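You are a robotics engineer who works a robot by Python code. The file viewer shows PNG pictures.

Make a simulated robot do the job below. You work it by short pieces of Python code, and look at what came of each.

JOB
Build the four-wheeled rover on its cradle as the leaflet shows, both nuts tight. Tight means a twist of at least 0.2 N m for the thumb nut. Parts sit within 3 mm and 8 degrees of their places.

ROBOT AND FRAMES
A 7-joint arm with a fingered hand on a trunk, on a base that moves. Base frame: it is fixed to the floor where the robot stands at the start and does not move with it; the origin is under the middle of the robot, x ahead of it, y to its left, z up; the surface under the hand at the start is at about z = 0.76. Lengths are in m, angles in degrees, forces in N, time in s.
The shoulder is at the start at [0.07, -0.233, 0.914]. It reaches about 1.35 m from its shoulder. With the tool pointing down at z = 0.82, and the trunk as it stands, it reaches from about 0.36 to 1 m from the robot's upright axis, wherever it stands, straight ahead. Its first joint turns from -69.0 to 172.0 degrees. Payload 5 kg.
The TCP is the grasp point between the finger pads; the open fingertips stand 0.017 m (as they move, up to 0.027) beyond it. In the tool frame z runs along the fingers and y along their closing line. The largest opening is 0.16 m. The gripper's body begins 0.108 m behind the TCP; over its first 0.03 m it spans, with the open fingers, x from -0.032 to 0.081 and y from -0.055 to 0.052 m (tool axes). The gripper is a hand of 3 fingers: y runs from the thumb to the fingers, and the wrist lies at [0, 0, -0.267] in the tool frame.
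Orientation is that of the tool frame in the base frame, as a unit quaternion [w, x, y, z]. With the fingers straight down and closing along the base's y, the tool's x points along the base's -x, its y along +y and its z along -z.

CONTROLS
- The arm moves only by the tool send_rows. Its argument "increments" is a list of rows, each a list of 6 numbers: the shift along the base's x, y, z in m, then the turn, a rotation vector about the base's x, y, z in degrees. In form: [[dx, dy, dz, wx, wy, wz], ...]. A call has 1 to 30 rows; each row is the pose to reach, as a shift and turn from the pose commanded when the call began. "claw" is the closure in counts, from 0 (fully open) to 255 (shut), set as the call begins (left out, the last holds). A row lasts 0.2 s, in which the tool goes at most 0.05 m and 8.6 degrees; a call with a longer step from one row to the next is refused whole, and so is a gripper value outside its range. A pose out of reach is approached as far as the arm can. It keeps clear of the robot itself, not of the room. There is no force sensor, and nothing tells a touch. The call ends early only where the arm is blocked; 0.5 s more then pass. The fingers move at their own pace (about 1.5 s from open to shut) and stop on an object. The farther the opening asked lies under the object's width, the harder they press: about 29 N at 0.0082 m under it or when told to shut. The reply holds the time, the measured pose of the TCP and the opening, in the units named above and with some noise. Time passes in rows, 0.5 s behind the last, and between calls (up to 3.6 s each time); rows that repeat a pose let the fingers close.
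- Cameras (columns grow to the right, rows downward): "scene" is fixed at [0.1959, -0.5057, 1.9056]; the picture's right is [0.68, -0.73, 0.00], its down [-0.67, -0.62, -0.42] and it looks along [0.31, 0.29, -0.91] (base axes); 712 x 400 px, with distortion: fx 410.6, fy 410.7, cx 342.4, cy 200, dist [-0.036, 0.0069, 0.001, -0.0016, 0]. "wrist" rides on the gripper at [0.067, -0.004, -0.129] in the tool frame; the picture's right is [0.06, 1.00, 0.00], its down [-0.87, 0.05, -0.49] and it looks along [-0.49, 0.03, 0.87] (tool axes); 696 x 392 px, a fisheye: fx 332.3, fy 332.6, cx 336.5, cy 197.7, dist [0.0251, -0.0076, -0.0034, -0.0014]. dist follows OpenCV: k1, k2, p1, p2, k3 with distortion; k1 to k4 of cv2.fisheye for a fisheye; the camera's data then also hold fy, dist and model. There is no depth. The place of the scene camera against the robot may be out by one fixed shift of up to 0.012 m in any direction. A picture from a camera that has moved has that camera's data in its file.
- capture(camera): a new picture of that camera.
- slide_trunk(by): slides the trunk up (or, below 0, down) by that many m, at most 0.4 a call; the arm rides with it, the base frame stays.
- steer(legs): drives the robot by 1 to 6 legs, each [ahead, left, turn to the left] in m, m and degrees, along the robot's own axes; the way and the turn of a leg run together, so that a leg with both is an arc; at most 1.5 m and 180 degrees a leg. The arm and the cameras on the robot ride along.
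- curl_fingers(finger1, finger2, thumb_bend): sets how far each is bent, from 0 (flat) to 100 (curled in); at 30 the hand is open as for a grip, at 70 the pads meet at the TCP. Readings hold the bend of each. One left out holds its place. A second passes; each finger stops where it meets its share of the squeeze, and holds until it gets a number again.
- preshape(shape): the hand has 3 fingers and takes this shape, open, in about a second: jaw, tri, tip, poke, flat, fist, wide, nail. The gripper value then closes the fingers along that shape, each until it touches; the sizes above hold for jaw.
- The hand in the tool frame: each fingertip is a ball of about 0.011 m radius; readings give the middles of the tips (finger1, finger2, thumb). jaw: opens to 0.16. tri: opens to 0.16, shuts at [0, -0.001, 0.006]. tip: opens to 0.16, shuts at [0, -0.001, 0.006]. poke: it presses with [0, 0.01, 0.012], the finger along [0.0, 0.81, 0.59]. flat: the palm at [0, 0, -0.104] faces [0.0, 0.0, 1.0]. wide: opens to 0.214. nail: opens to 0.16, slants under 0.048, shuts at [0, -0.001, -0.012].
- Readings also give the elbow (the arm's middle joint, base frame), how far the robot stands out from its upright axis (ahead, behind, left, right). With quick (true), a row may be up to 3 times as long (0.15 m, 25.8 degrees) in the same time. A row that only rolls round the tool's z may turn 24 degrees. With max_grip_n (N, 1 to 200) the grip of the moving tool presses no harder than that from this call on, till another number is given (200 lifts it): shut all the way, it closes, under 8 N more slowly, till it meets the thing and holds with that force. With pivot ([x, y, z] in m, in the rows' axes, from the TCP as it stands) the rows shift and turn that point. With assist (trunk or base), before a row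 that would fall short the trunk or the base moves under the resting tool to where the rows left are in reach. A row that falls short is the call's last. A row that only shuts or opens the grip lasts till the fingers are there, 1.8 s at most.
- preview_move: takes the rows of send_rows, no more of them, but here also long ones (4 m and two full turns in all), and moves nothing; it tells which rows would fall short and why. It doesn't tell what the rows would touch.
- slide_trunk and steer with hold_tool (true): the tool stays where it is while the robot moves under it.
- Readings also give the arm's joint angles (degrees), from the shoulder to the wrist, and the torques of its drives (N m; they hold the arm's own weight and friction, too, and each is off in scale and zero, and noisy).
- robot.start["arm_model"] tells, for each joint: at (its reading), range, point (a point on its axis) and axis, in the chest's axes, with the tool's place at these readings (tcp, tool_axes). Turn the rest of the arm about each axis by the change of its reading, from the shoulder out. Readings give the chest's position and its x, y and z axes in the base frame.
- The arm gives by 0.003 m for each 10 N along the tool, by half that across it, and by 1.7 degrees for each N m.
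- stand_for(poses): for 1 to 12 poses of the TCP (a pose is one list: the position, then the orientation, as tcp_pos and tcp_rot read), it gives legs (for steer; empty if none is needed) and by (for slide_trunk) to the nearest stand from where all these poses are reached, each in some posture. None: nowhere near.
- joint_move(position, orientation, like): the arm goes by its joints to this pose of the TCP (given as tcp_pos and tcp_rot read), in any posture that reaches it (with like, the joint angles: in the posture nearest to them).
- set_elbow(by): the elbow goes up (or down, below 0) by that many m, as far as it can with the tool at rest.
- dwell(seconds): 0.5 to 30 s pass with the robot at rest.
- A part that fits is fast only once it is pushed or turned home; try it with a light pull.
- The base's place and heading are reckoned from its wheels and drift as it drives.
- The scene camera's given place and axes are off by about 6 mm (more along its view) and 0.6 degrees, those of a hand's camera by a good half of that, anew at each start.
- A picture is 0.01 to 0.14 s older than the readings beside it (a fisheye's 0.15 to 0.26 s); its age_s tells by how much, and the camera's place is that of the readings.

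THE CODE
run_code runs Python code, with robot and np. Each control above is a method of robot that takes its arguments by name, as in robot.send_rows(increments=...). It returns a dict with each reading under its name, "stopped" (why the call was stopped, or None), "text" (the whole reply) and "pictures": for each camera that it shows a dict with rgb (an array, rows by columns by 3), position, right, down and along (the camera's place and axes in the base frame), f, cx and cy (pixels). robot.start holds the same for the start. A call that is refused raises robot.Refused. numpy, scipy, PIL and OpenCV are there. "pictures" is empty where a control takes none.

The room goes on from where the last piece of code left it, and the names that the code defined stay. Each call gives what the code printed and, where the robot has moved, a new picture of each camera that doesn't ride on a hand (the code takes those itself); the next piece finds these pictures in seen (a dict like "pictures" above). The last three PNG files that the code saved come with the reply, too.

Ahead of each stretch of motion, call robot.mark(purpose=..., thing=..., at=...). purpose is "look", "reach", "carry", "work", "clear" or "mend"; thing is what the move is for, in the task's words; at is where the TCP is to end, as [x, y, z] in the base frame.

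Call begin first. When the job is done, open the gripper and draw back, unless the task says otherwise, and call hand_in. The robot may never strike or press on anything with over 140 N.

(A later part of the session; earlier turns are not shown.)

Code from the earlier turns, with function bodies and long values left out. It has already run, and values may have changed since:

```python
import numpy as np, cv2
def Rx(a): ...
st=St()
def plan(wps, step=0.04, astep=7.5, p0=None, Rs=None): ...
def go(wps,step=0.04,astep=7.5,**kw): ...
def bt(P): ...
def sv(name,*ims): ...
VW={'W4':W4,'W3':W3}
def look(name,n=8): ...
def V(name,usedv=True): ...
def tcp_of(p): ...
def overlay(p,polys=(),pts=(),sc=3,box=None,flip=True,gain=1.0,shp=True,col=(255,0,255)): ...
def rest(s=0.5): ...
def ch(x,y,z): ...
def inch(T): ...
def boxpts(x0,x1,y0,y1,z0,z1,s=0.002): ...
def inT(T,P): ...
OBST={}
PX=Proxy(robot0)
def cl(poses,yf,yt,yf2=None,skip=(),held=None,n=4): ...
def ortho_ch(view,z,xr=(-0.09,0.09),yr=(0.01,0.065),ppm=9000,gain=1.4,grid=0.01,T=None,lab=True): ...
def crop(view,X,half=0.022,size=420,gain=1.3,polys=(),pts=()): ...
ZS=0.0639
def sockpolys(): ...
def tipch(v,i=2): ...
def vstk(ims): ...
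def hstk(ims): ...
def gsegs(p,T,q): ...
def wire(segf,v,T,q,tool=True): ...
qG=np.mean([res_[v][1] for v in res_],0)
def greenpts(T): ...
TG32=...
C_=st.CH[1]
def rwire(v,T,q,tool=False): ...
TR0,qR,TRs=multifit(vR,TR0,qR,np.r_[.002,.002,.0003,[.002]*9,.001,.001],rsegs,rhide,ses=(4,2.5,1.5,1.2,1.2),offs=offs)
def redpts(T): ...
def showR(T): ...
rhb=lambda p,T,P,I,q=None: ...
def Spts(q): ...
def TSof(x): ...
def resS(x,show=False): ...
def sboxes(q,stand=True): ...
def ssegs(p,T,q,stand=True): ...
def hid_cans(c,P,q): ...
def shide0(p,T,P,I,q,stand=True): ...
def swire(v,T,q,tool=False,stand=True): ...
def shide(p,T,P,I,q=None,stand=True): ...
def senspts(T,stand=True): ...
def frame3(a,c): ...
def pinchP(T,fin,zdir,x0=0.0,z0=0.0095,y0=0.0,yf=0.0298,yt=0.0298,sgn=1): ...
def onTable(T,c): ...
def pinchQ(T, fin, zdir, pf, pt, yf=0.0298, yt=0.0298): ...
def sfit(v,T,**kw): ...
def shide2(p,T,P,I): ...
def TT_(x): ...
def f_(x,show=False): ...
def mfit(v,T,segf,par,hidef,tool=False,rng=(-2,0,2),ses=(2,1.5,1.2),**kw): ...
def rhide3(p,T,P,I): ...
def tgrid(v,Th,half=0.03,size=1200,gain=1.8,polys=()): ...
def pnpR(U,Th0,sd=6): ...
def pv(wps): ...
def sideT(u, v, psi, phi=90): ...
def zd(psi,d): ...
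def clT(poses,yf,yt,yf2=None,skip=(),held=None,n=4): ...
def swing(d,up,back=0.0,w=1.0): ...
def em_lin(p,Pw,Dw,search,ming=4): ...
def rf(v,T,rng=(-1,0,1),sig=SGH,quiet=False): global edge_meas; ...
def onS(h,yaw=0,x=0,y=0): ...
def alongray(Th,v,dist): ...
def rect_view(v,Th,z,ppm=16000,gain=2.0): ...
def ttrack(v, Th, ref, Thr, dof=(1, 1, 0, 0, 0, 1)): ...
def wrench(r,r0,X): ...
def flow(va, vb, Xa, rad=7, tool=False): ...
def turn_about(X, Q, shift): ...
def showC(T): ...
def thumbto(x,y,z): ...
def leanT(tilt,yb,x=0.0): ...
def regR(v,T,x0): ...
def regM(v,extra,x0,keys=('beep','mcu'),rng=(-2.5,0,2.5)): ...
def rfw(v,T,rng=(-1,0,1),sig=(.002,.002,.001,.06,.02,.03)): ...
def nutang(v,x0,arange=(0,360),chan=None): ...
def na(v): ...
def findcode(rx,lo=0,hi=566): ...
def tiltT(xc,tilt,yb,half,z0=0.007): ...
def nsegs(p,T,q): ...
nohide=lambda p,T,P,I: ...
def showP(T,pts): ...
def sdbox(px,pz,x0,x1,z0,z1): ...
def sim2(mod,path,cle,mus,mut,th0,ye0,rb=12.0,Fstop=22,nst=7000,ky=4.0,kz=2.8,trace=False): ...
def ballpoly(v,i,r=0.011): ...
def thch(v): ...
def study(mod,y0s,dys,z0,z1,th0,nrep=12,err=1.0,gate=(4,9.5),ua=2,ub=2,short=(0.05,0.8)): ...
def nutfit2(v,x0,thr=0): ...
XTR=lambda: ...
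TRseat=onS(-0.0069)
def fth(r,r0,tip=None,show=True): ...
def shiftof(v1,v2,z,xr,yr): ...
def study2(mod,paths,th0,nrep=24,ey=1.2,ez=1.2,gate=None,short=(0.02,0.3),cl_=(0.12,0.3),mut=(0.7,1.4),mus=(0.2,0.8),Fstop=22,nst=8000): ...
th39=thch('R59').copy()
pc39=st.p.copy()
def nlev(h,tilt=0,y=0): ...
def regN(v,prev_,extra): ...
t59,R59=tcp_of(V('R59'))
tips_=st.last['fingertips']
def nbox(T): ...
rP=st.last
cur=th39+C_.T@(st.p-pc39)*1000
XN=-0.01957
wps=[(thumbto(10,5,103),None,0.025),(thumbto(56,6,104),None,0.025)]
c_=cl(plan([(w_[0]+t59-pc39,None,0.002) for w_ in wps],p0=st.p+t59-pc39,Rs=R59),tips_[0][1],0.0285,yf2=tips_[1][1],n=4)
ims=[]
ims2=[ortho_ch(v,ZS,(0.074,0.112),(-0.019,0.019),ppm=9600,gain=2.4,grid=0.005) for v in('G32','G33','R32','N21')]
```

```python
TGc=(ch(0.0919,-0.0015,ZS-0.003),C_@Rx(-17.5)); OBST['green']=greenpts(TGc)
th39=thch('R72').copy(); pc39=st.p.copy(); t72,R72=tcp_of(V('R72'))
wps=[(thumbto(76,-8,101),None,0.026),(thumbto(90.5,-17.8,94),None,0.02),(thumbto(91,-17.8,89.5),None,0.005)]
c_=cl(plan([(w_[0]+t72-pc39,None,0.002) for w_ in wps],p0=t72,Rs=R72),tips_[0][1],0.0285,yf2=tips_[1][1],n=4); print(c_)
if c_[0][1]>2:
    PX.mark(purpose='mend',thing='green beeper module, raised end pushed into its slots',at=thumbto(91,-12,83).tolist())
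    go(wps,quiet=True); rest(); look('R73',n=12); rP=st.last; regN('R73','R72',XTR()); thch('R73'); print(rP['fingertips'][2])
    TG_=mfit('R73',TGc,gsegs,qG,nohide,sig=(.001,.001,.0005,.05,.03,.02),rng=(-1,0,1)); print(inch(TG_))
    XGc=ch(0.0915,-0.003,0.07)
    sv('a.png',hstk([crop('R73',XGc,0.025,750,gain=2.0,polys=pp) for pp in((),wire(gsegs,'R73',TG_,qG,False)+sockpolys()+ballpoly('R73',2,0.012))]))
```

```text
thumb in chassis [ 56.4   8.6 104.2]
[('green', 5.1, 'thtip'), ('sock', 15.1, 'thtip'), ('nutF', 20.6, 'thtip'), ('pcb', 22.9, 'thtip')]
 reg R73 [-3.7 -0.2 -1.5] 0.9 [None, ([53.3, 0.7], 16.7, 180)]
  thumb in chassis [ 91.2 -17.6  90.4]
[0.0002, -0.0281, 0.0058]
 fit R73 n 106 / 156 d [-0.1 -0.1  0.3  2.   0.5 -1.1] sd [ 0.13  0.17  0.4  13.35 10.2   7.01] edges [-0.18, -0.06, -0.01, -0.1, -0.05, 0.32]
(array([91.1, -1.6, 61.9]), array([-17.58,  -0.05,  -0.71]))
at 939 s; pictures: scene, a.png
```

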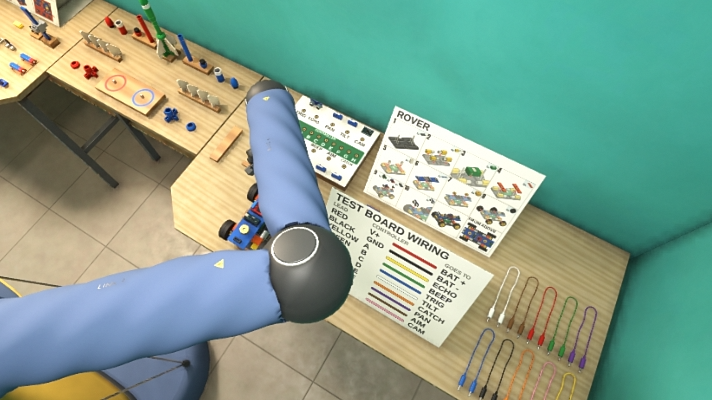

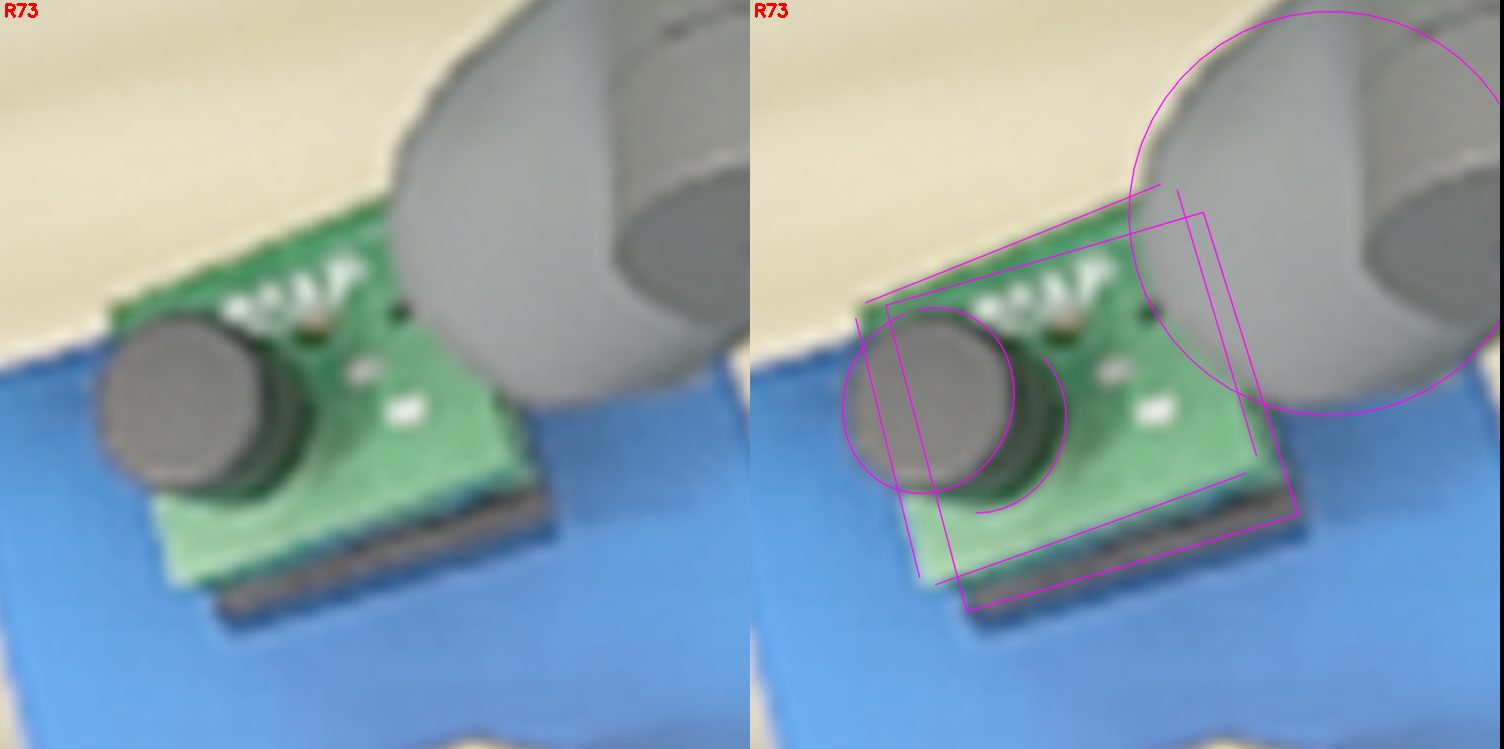

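```python
A_=np.array([90.6,-16.0,87.0]); B_=np.array([90.6,-7.8,76.0])
go([(thumbto(*(A_+(B_-A_)/6)),None,0.0018)],quiet=True); F_=fth(st.last,rP); print(np.round(C_.T@(np.array(st.last['tcp_pos'])-np.array(rP['tcp_pos']))*1000,1))
for k in (2,3):
    go([(thumbto(*(A_+(B_-A_)*k/6)),None,0.0024)],quiet=True); F_=fth(st.last,rP); print(np.round(C_.T@(np.array(st.last['tcp_pos'])-np.array(rP['tcp_pos']))*1000,1),st.last['fingertips'][2])
    if np.linalg.norm(F_)>13: break
look('R74',n=10); regN('R74','R73',XTR()); thch('R74')
TG_=mfit('R74',TGc,gsegs,qG,nohide,sig=(.001,.001,.001,.15,.03,.02),rng=(-1,0,1)); print(inch(TG_))
sv('a.png',hstk([crop('R74',XGc,0.025,750,gain=2.0,polys=pp) for pp in((),wire(gsegs,'R74',TG_,qG,False)+sockpolys()+ballpoly('R74',2,0.012))]))
```

```text
Fth [ 0.1  1.  -1.3] resid [ 0.18  0.05 -0.14 -0.09  0.01  0.01  0.01]
[ 0.3  1.8 -3.5]
  Fth [-0.6  2.6 -4. ] resid [-0.25 -0.46  0.03 -0.5  -0.01  0.03  0.  ]
[ 1.3  2.6 -5.2] [-0.0002, -0.0288, 0.0057]
  Fth [-0.9  3.9 -7.5] resid [ 0.4  -0.26 -0.33 -0.32  0.    0.02  0.01]
[ 0.8  4.2 -5.3] [-0.0002, -0.0288, 0.0057]
 reg R74 [-2.8 -1.2 -1.2] 0.61 [None, ([53.3, 0.7], 17.2, 180)]
  thumb in chassis [ 91.5 -14.   85.7]
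 fit R74 n 110 / 156 d [-0.1 -0.2  0.4 -2.9  3.4 -1.8] sd [ 0.18  0.21  0.54 10.4   8.83  6.67] edges [None, -0.03, -0.01, -0.1, 0.09, 0.25]
(array([91. , -1.6, 62.4]), array([-18.47,   0.18,  -1.03]))
at 941 s; pictures: scene, a.png
```

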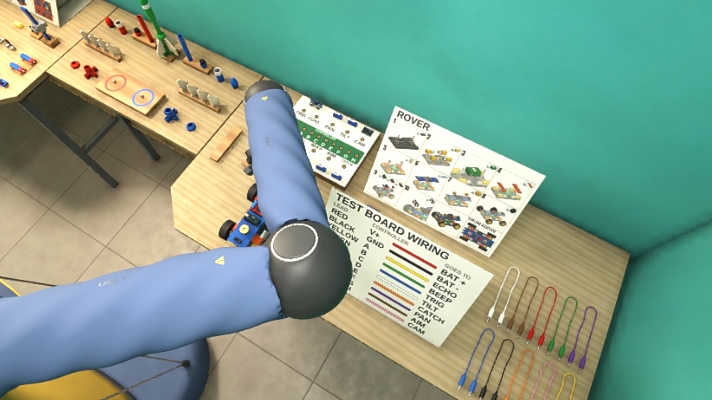

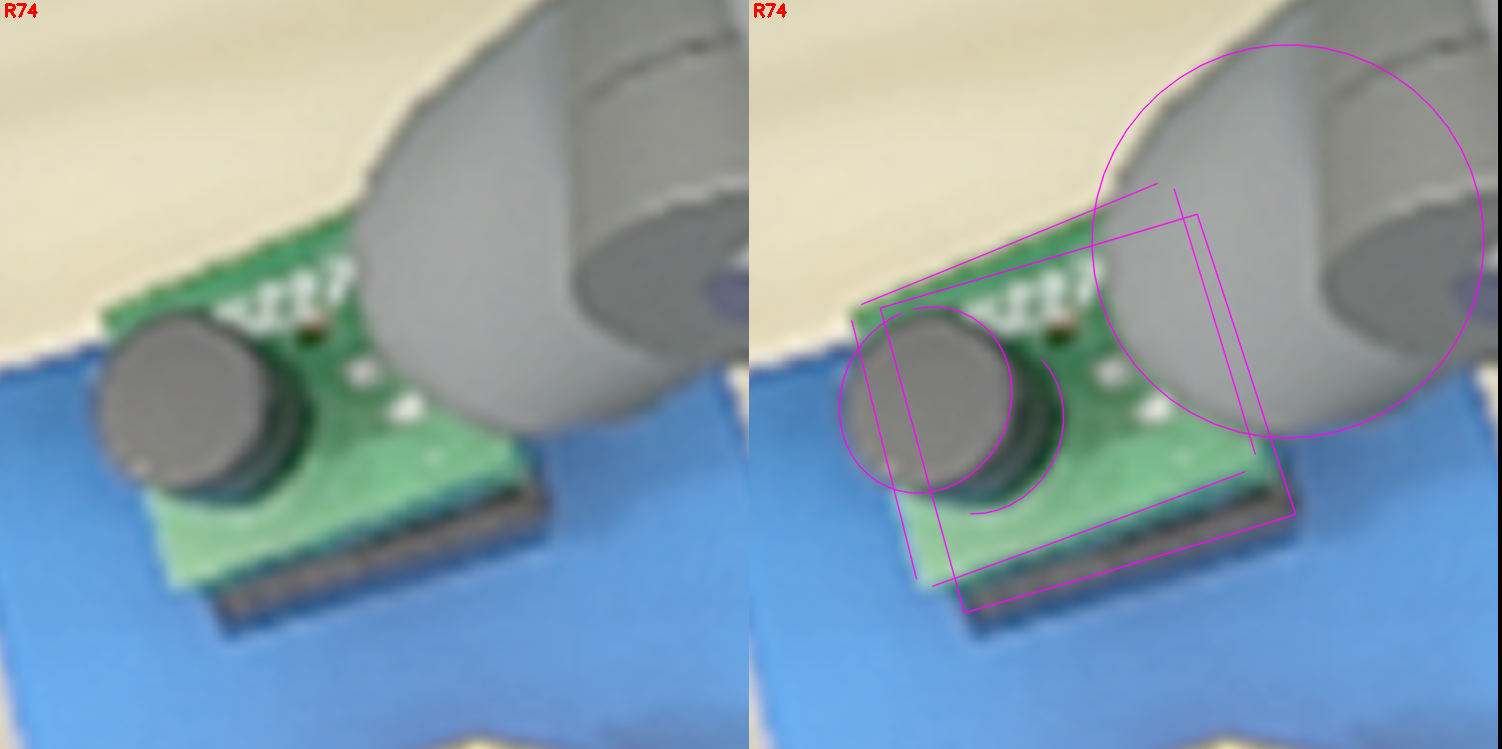

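```python
p0_=st.p.copy()
for k in (1,2,3):
    Fp=F_.copy()
    go([(p0_+C_@[0,0.0016*k,-0.0014*k],None,0.0024)],quiet=True); F_=fth(st.last,rP); print(np.round(C_.T@(np.array(st.last['tcp_pos'])-np.array(rP['tcp_pos']))*1000,1),st.last['fingertips'][2])
    if np.linalg.norm(F_)>14.5 or F_[2]>Fp[2]+1.0: break
look('R75',n=10); regN('R75','R74',XTR()); thch('R75')
TG_=mfit('R75',TGc,gsegs,qG,nohide,sig=(.001,.001,.001,.15,.03,.02),rng=(-1,0,1)); print(inch(TG_))
sv('a.png',hstk([crop('R75',XGc,0.025,750,gain=2.0,polys=pp) for pp in((),wire(gsegs,'R75',TG_,qG,False)+sockpolys()+ballpoly('R75',2,0.012))]))
```

```text
Fth [-0.5  4.7 -8.3] resid [ 0.08 -0.21 -0.18 -0.53  0.    0.04  0.  ]
[ 1.1  4.4 -5.7] [-0.0002, -0.0288, 0.0057]
  Fth [-0.5  6.4 -8.6] resid [ 0.35  0.17 -0.2   0.05  0.01  0.   -0.  ]
[ 1.6  5.9 -8.1] [0.0004, -0.0308, 0.0064]
  Fth [-1.3  7.7 -7.1] resid [ 0.16 -0.4  -0.19 -0.37 -0.    0.03 -0.  ]
[ 1.5  6.9 -9.3] [0.0, -0.0325, 0.0074]
 reg R75 [-3.4 -2.  -0.1] -0.05 [None, ([53.3, 0.7], 16.5, 180)]
  thumb in chassis [ 91.5 -12.7  82.4]
 fit R75 n 121 / 156 d [-0.1 -0.1  0.1  3.7 -3.4 -5.9] sd [ 0.15  0.1   0.52 12.1   8.76  6.39] edges [0.23, -0.03, -0.01, -0.1, 0.22, 0.32]
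(array([91. , -0.9, 60.3]), array([-6.89, -2.25, -1.34]))
at 942 s; pictures: scene, a.png
```

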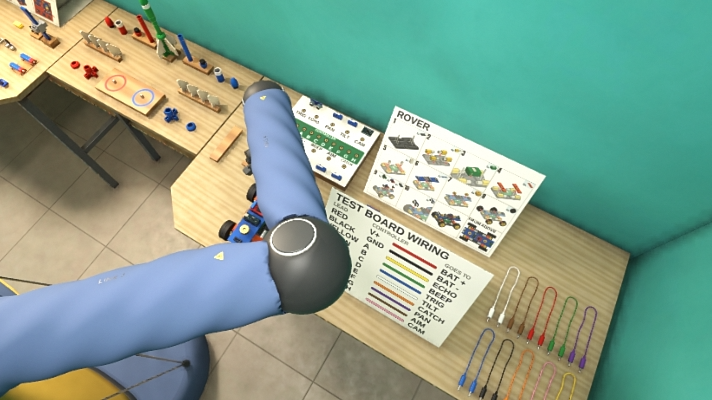

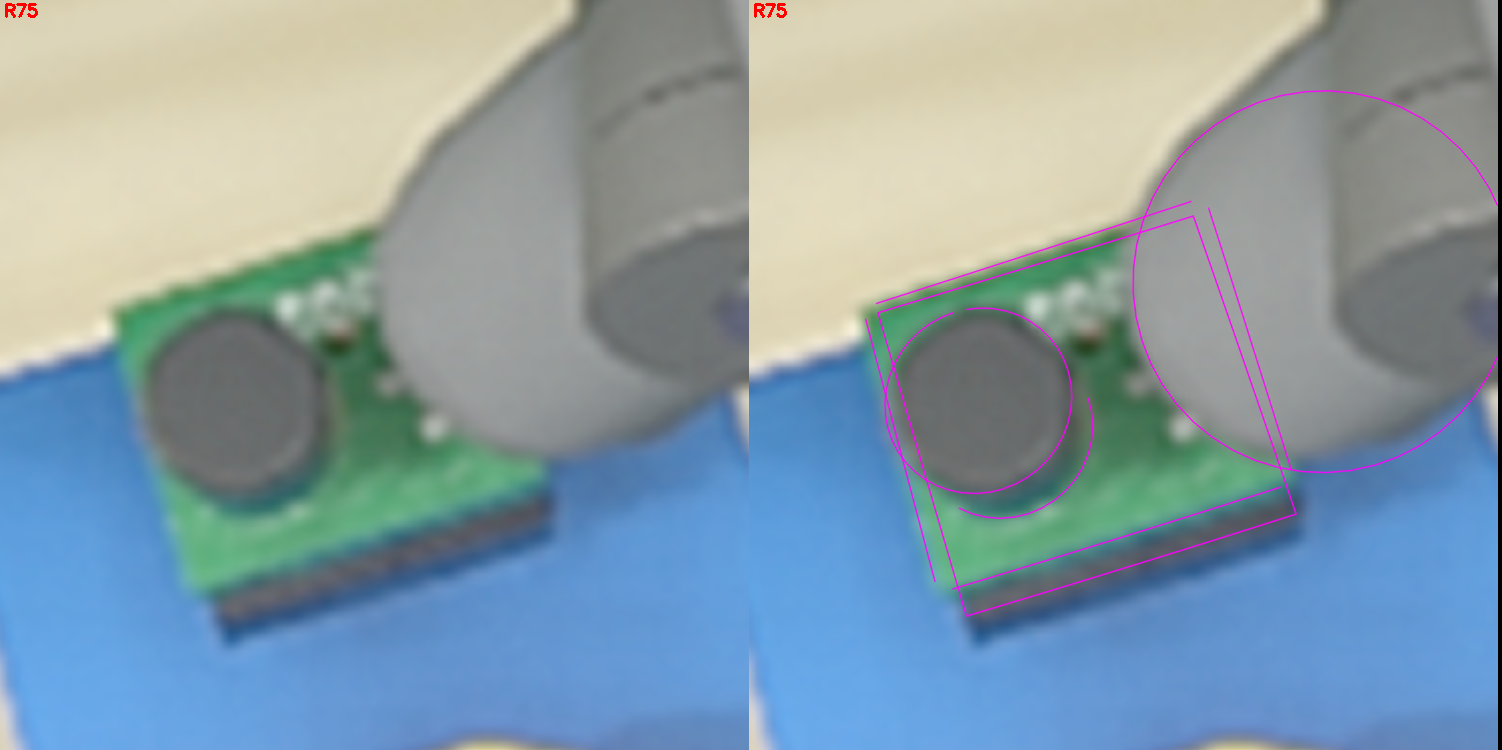

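```python
OBST['green']=np.r_[greenpts((ch(0.0912,-0.0008,ZS-0.004),C_@Rx(-7))),greenpts((ch(0.0912,-0.0008,ZS-0.004),C_@Rx(-13)))]
wps=[(thumbto(90.8,-14.5,84),None,0.005),(thumbto(90.8,-14.5,92),None,0.008),(thumbto(91.2,-6,98),None,0.011),(thumbto(91.4,6.2,97.5),None,0.013)]
c_=cl(plan([(w_[0]+t72-pc39,None,0.002) for w_ in wps[2:]],p0=wps[1][0]+t72-pc39,Rs=R72),tips_[0][1],0.0285,yf2=tips_[1][1],n=4); print(c_)
if c_[0][1]>2:
    PX.mark(purpose='work',thing='green beeper module, pressed home again',at=thumbto(91.4,3,91).tolist())
    go(wps,quiet=True); rest(); look('R76',n=12); fth(st.last,rP); rP=st.last; regN('R76','R75',XTR()); thch('R76'); print(rP['fingertips'][2])
    ims=[crop('R76',XGc,0.025,750,gain=2.0,polys=pp) for pp in((),wire(gsegs,'R76',(ch(0.0912,-0.0008,ZS-0.0045),C_@Rx(-7)),qG,False)+sockpolys()+ballpoly('R76',2,0.012))]
    sv('a.png',hstk(ims)); sv('b.png',hstk([ortho_ch(v,ZS,(0.074,0.100),(-0.019,0.019),ppm=18000,gain=2.4,grid=0.005) for v in('R73','R75','R76')]))
```

```text
[('green', 6.5, 'thtip'), ('sock', 17.9, 'thtip'), ('nutF', 23.4, 'thtip'), ('pcb', 26.4, 'thtip')]
  Fth [ 0.   0.5 -0.2] resid [-0.31 -0.34 -0.   -0.76 -0.01  0.07 -0.06]
 reg R76 [-4.3 -0.9 -1.7] 0.01 [None, ([53.3, 0.7], 17.5, 180)]
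  thumb in chassis [91.2  4.2 97.7]
[0.0001, -0.0288, 0.0062]
at 944 s; pictures: scene, a.png, b.png
```

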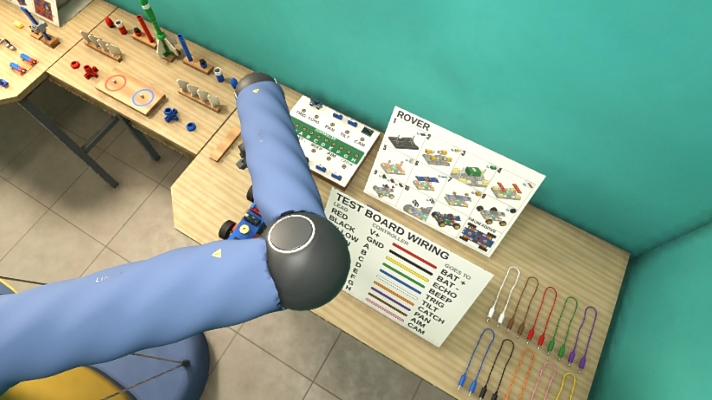

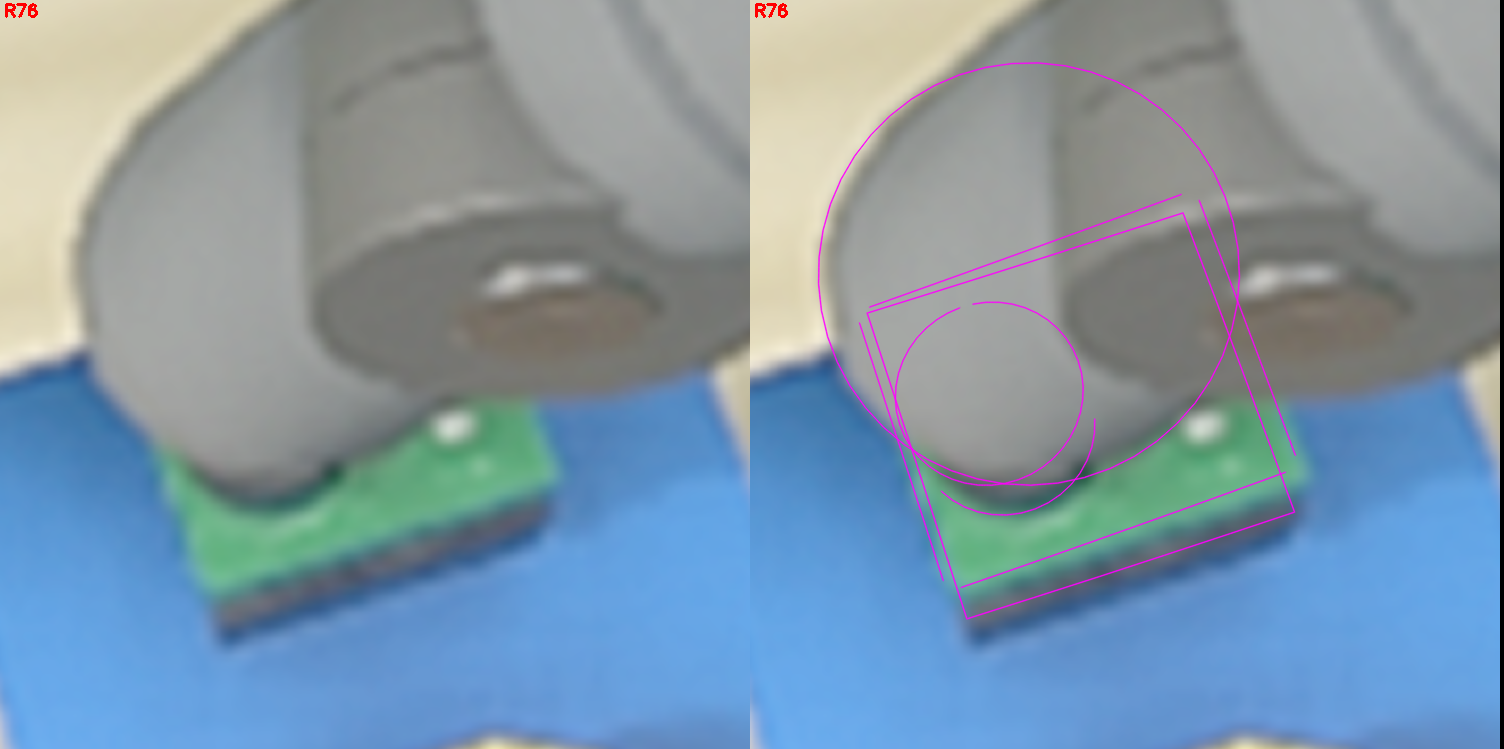

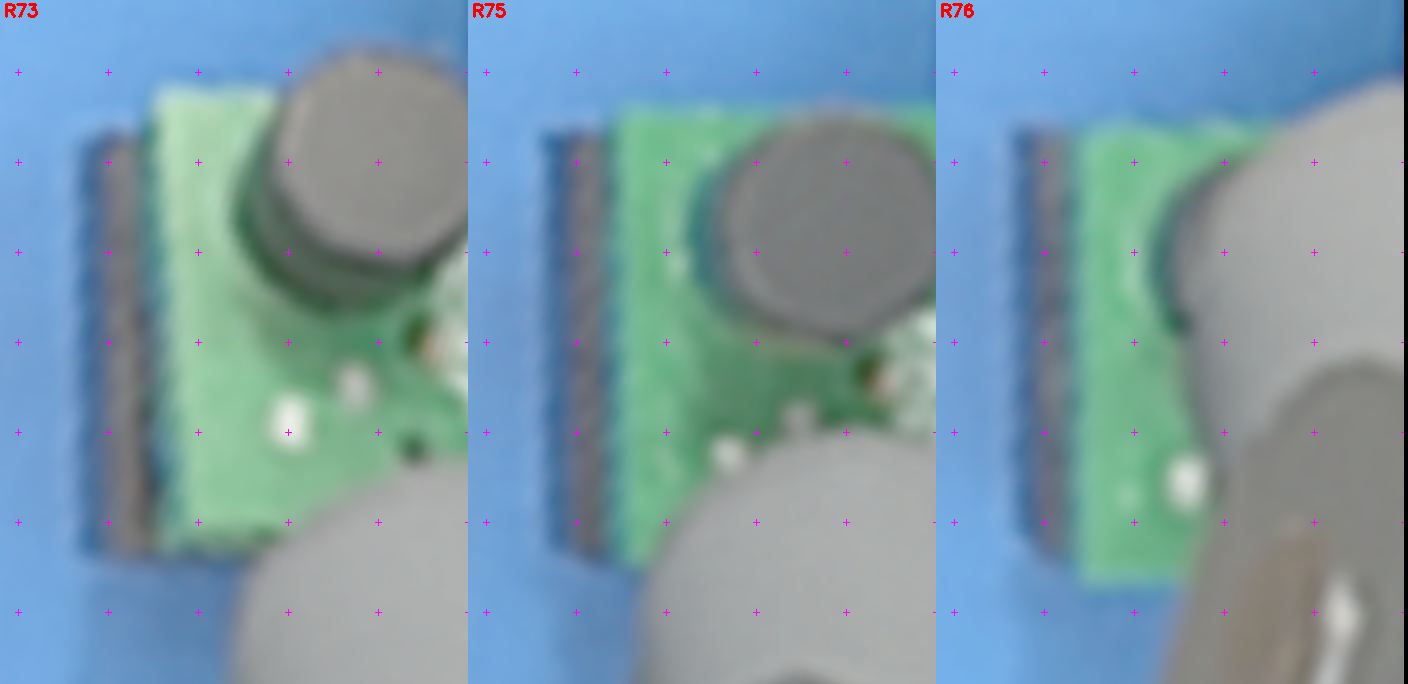

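```python
p0_=st.p.copy()
go([(p0_+C_@[-0.0003,-0.0004,-0.003],None,0.003),(p0_+C_@[-0.0004,-0.0006,-0.0085],None,0.0015)],quiet=True); F_=fth(st.last,rP); print(np.round(C_.T@(np.array(st.last['tcp_pos'])-np.array(rP['tcp_pos']))*1000,1))
for k in (1,2,3,4):
    if F_[2]<-16: break
    go([(p0_+C_@[-0.0004,-0.0006,-0.0085-0.0017*k],None,0.0018)],quiet=True); F_=fth(st.last,rP); print(np.round(C_.T@(np.array(st.last['tcp_pos'])-np.array(rP['tcp_pos']))*1000,1))
look('R77',n=8); regN('R77','R76',XTR()); thch('R77'); TGseat=(ch(0.0915,-0.0002,ZS-0.0069),C_.copy())
sv('a.png',hstk([crop('R77',XGc,0.025,750,gain=2.0,polys=pp) for pp in((),wire(gsegs,'R77',TGseat,qG,False)+sockpolys())])); sv('b.png',hstk([ortho_ch(v,ZS,(0.074,0.100),(-0.019,0.019),ppm=18000,gain=2.4,grid=0.005) for v in('R75','R76','R77')]))
```

```text
Fth [ -0.5   1.6 -10.7] resid [ 0.64 -0.05 -0.34  0.19  0.01 -0.01  0.  ]
[ 1.1 -0.6 -5.2]
  Fth [ -0.1   2.7 -14.1] resid [ 0.16 -0.15 -0.04  0.2  -0.   -0.02 -0.  ]
[ 1.1 -0.7 -5.5]
  Fth [ -0.1   2.8 -15.3] resid [ 0.7  -0.1  -0.29  0.55  0.   -0.04  0.01]
[ 2.2 -1.5 -5. ]
  Fth [  0.2   4.  -19. ] resid [ 0.97  0.15 -0.55  0.23  0.02 -0.02  0.06]
[ 1.1 -2.2 -5.6]
 reg R77 [-1.8 -0.8 -1.3] 0.02 [None, ([53.3, 0.7], 17.1, 180)]
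  thumb in chassis [92.   2.9 92.6]
at 947 s; pictures: scene, a.png, b.png
```

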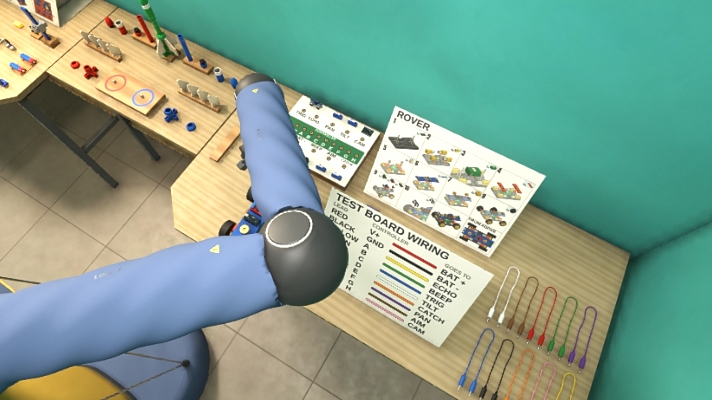

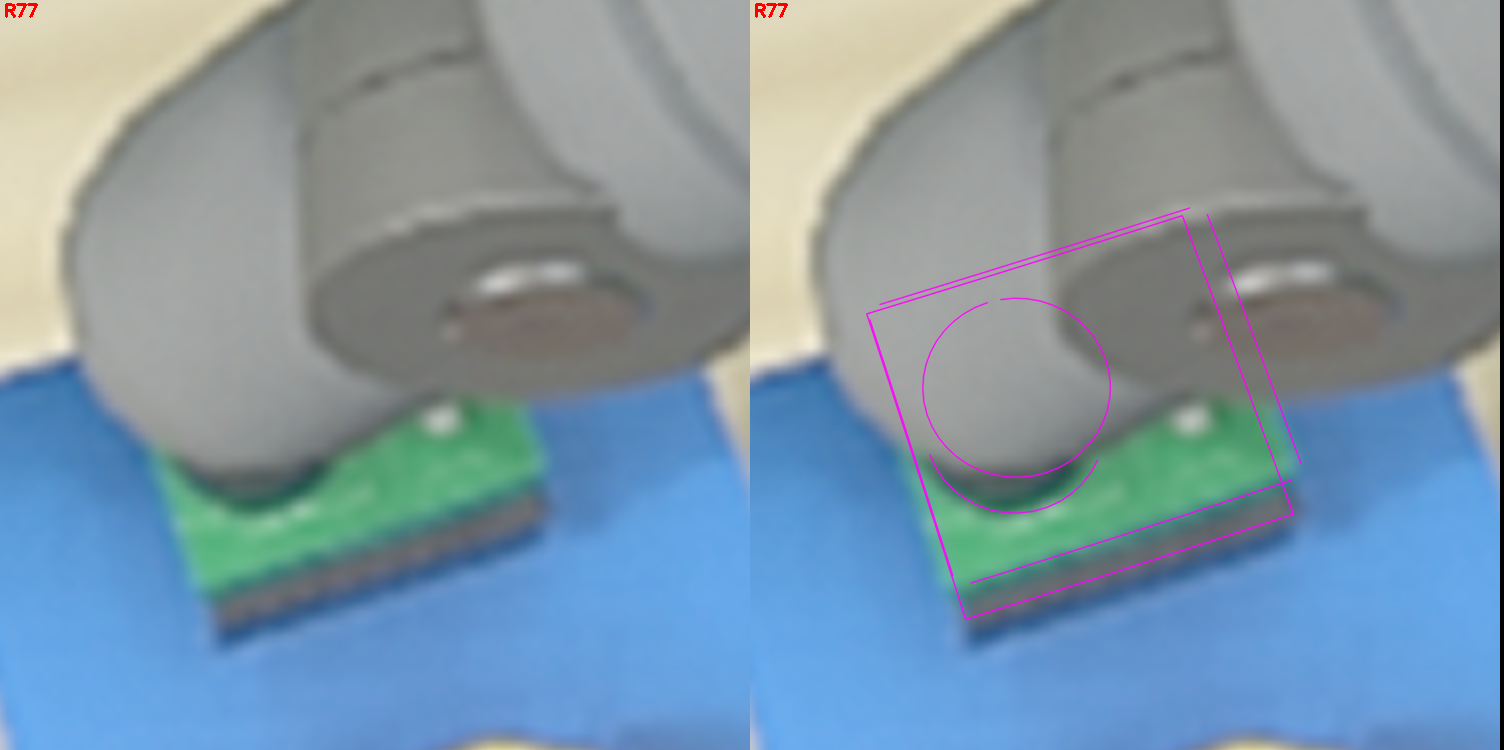

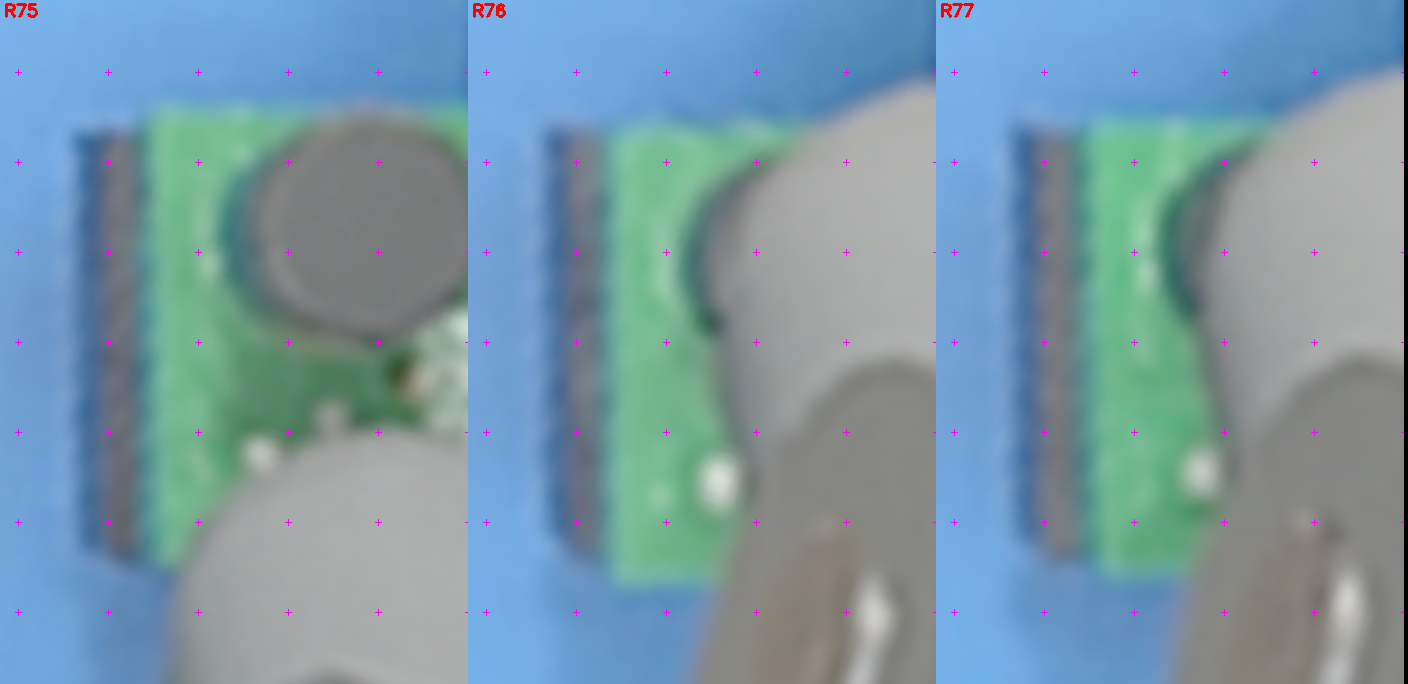

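```python
OBST['green']=greenpts(TGseat); cur=th39+C_.T@(st.p-pc39)*1000; print(cur)
wps=[(thumbto(90.8,5.3,93),None,0.005),(thumbto(86,5,100),None,0.009),(thumbto(60,4,102),None,0.03),(thumbto(-8,2,100),None,0.04),(thumbto(-21.8,1.5,91),None,0.017)]
c_=cl(plan([(w_[0]+t72-pc39,None,0.002) for w_ in wps[1:]],p0=wps[0][0]+t72-pc39+[0,0,0.002],Rs=R72),tips_[0][1],0.0285,yf2=tips_[1][1],n=4); print(c_)
if c_[0][1]>2:
    PX.mark(purpose='work',thing='Nano controller module, near side pressed flush',at=thumbto(-21.8,1.5,83).tolist())
    go(wps,quiet=True); rest(); look('R78',n=20); rP=st.last; regN('R78','R71',XTR()); thch('R78'); print(rP['fingertips'][2])
    for v in('R32','R30','R78'): print(v,inch(mfit(v,TGseat,gsegs,qG,nohide,sig=(.001,.001,.001,.05,.05,.02),rng=(-1,0,1))))
    sv('a.png',hstk([crop(v,ch(0.0915,0,0.068),0.02,750,gain=2.0,polys=wire(gsegs,v,TGseat,qG,False)) for v in('R32','R78')]))
    sv('b.png',hstk([crop('R78',ch(0,0,0.07),0.04,750,gain=2.0,polys=pp) for pp in((),rwire('R78',TRseat,qR)+nbox(nlev(-6.9))+ballpoly('R78',2,0.012))]))
```

```text
[91.   5.6 83.9]
[('green', 7.8, 'thtip'), ('nano', 9.2, 'thtip'), ('red', 13.5, 'thtip'), ('sock', 15.9, 'thtip')]
 reg R78 [-2.1  0.4 -2.8] -0.06 [([-54.7, -0.5], 18.0, 180), ([53.2, 0.9], 17.7, 180)]
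  thumb in chassis [-22.2  -1.2  92.1]
[-0.0003, -0.0292, 0.0062]
 fit R32 n 134 / 156 d [-0.1  0.   0.1  4.   0.9  4.8] sd [0.42 0.07 0.48 9.47 9.01 7.88] edges [0.18, -0.0, 0.1, -0.23, 0.0, 0.51]
R32 (array([92. ,  0.1, 58. ]), array([ 1.28, -0.68,  0.54]))
 fit R30 n 135 / 156 d [-0.1 -0.   0.1 -0.5 -0.   0.3] sd [0.44 0.07 0.51 9.81 9.23 8.18] edges [0.28, 0.01, 0.17, -0.23, 0.04, 0.54]
R30 (array([92.1, -0.1, 57.6]), array([0.31, 0.02, 0.02]))
 fit R78 n 133 / 156 d [ 0.3 -0.  -0.3 -0.2 -1.5 -1.1] sd [ 0.54  0.08  0.54 10.82  9.37  9.28] edges [0.07, 0.01, 0.08, -0.17, 0.11, 0.29]
R78 (array([93. ,  0.4, 57.3]), array([ 0.72, -0.35,  0.1 ]))
at 949 s; pictures: scene, a.png, b.png
```

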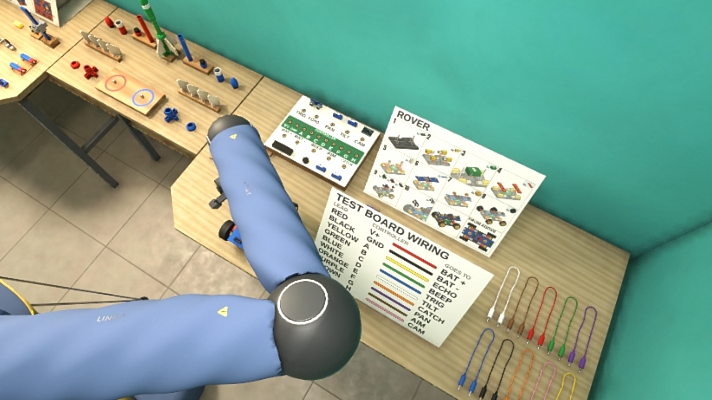

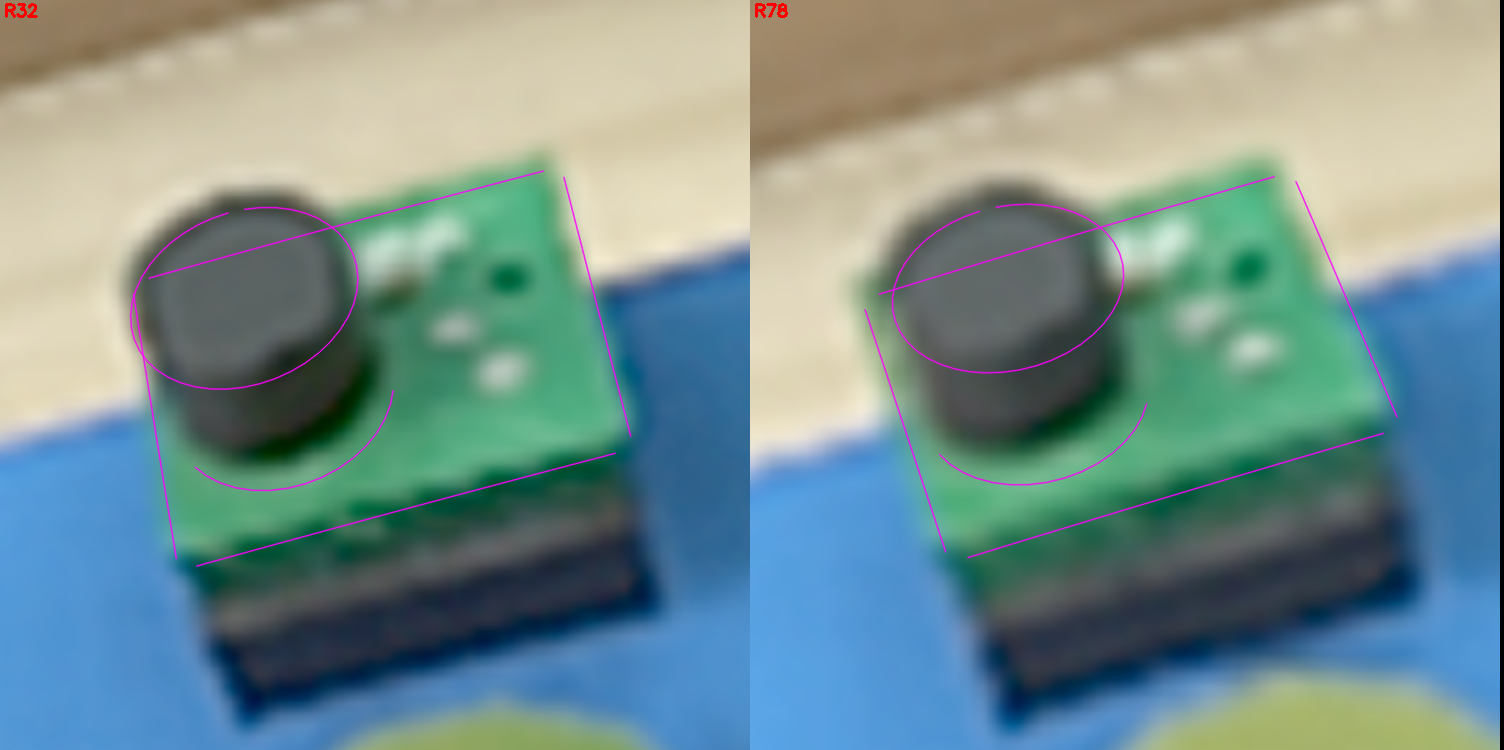

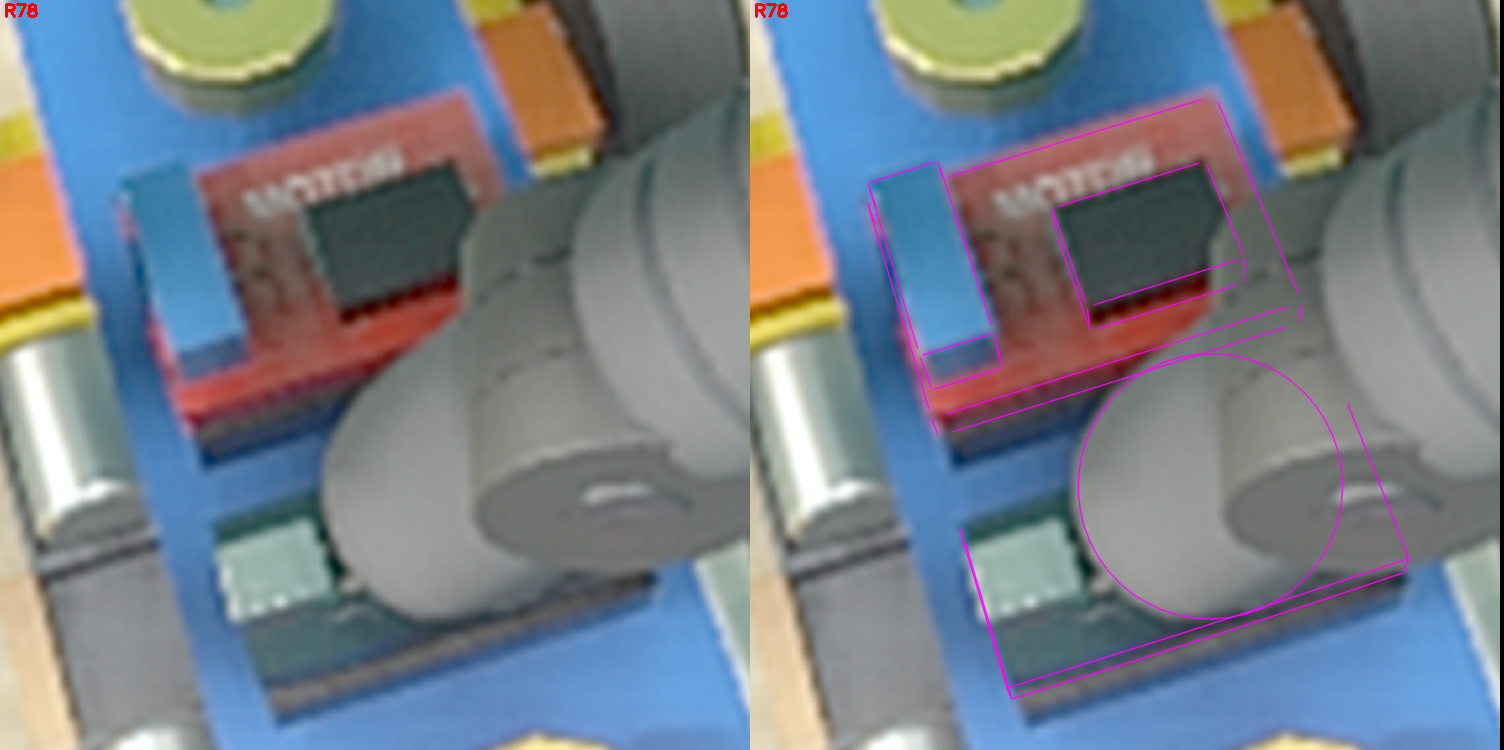

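```python
p0_=st.p.copy()
go([(p0_+C_@[0.0002,0.0045,-0.006],None,0.004),(p0_+C_@[-0.0004,0.0045,-0.0125],None,0.0017)],quiet=True); F_=fth(st.last,rP); print(np.round(C_.T@(np.array(st.last['tcp_pos'])-np.array(rP['tcp_pos']))*1000,1))
for k in (1,2,3,4):
    if F_[2]<-20: break
    go([(p0_+C_@[-0.0004-0.0003*k,0.0045-0.0002*k,-0.0125-0.0017*k],None,0.0018)],quiet=True); F_=fth(st.last,rP); print(np.round(C_.T@(np.array(st.last['tcp_pos'])-np.array(rP['tcp_pos']))*1000,1))
look('R79',n=10); regN('R79','R78',XTR()); thch('R79')
sv('a.png',hstk([ortho_ch(v,0.0689,(-0.035,-0.005),(-0.028,0.028),ppm=16000,gain=1.8,grid=0.005) for v in('R70','R78','R79')]))
```

```text
Fth [  0.4   2.  -12.6] resid [ 0.63  0.34 -0.31  0.63  0.01 -0.06  0.05]
[  0.1   5.2 -10.4]
  Fth [  0.8   2.1 -15.1] resid [ 0.65  1.26 -0.3   0.83  0.03 -0.04 -0.04]
[ -0.    5.  -10.7]
  Fth [  1.9   2.4 -18.8] resid [ 0.46  0.31 -0.23  0.43  0.01 -0.03  0.02]
[ -1.8   4.  -11.1]
  Fth [  2.5   4.4 -23.6] resid [ 0.38  0.58 -0.19  0.32  0.02 -0.03  0.06]
[ -1.8   4.2 -11.4]
 reg R79 [-2.5 -0.9 -2.3] -0.09 [([-54.8, -0.4], 19.0, 180), ([53.3, 0.8], 18.0, 180)]
  thumb in chassis [-22.4   2.2  81.9]
at 952 s; pictures: scene, a.png
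```

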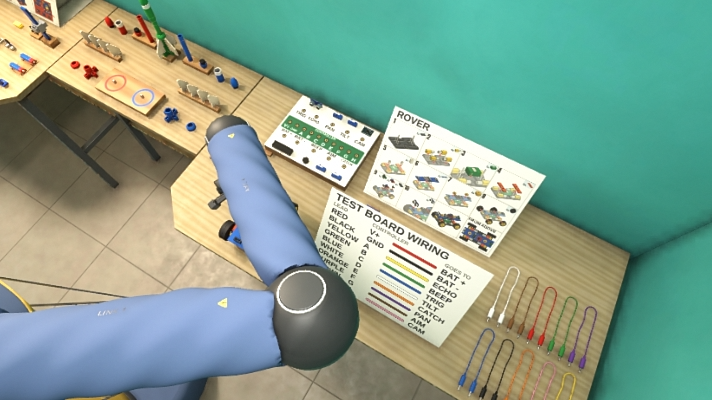

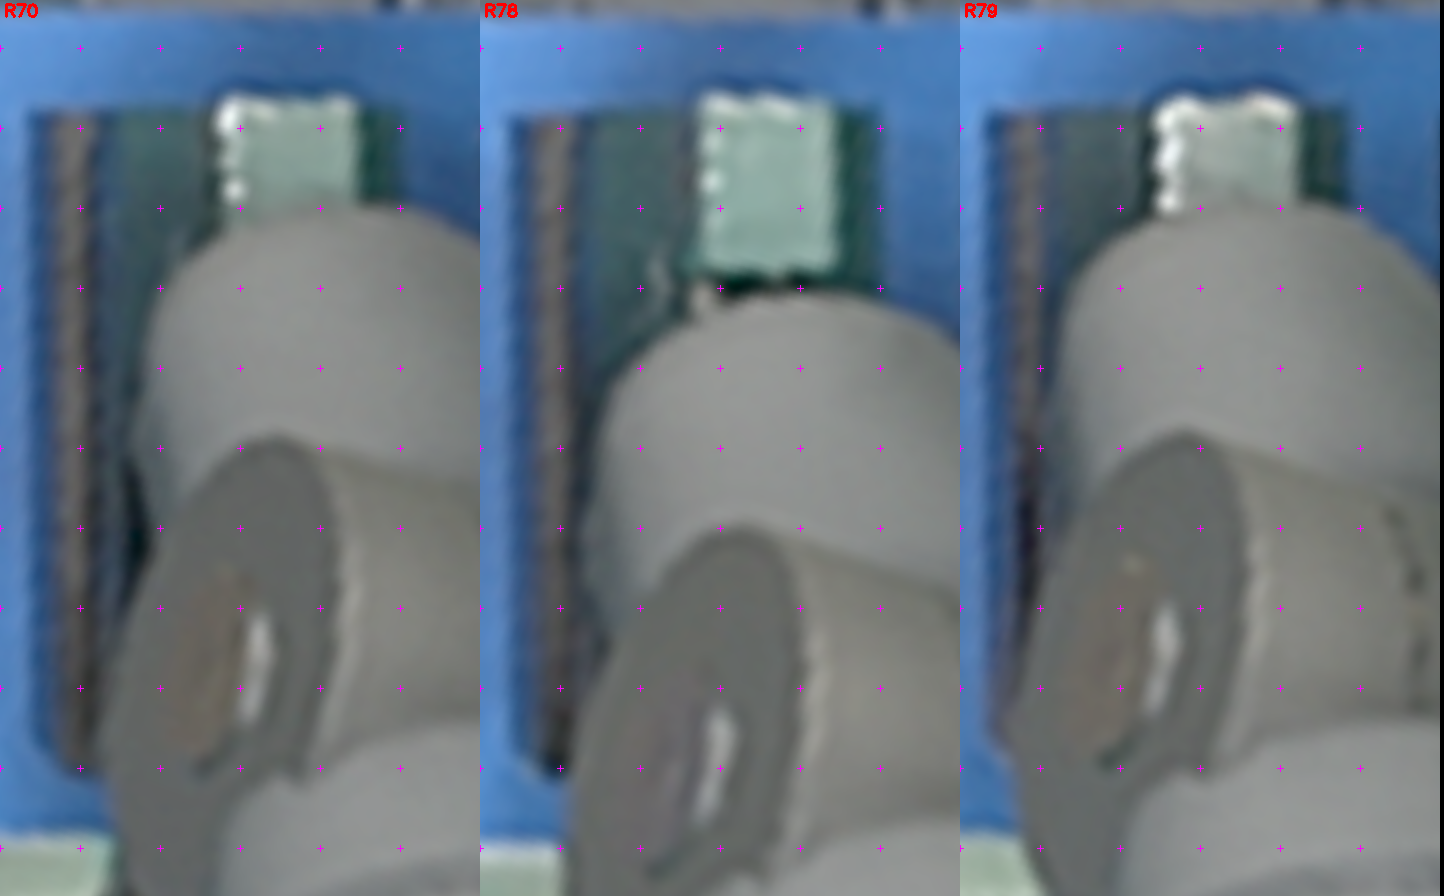

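```python
vv=('R76','R77','R78','R79','R32','G40')
print([np.round(inch((V(v)['position'],np.eye(3)))[0],0).tolist() for v in vv])
ims=[ortho_ch(v,0.0689,(0.074,0.106),(-0.016,0.016),ppm=15000,gain=2.0,grid=0.005) for v in vv]
sv('a.png',vstk([hstk(ims[:3]),hstk(ims[3:])]))
vv=('R58','R59','R72','R78')
ims=[ortho_ch(v,0.0689,(-0.003,0.036),(-0.024,0.024),ppm=14000,gain=2.0,grid=0.005) for v in vv]
sv('b.png',vstk([hstk(ims[:2]),hstk(ims[2:])]))
```

```text
[[41.0, 22.0, 247.0], [42.0, 23.0, 241.0], [-73.0, 17.0, 241.0], [-73.0, 23.0, 231.0], [-37.0, -13.0, 219.0], [156.0, -26.0, 241.0]]
at 952 s; pictures: a.png, b.png
```

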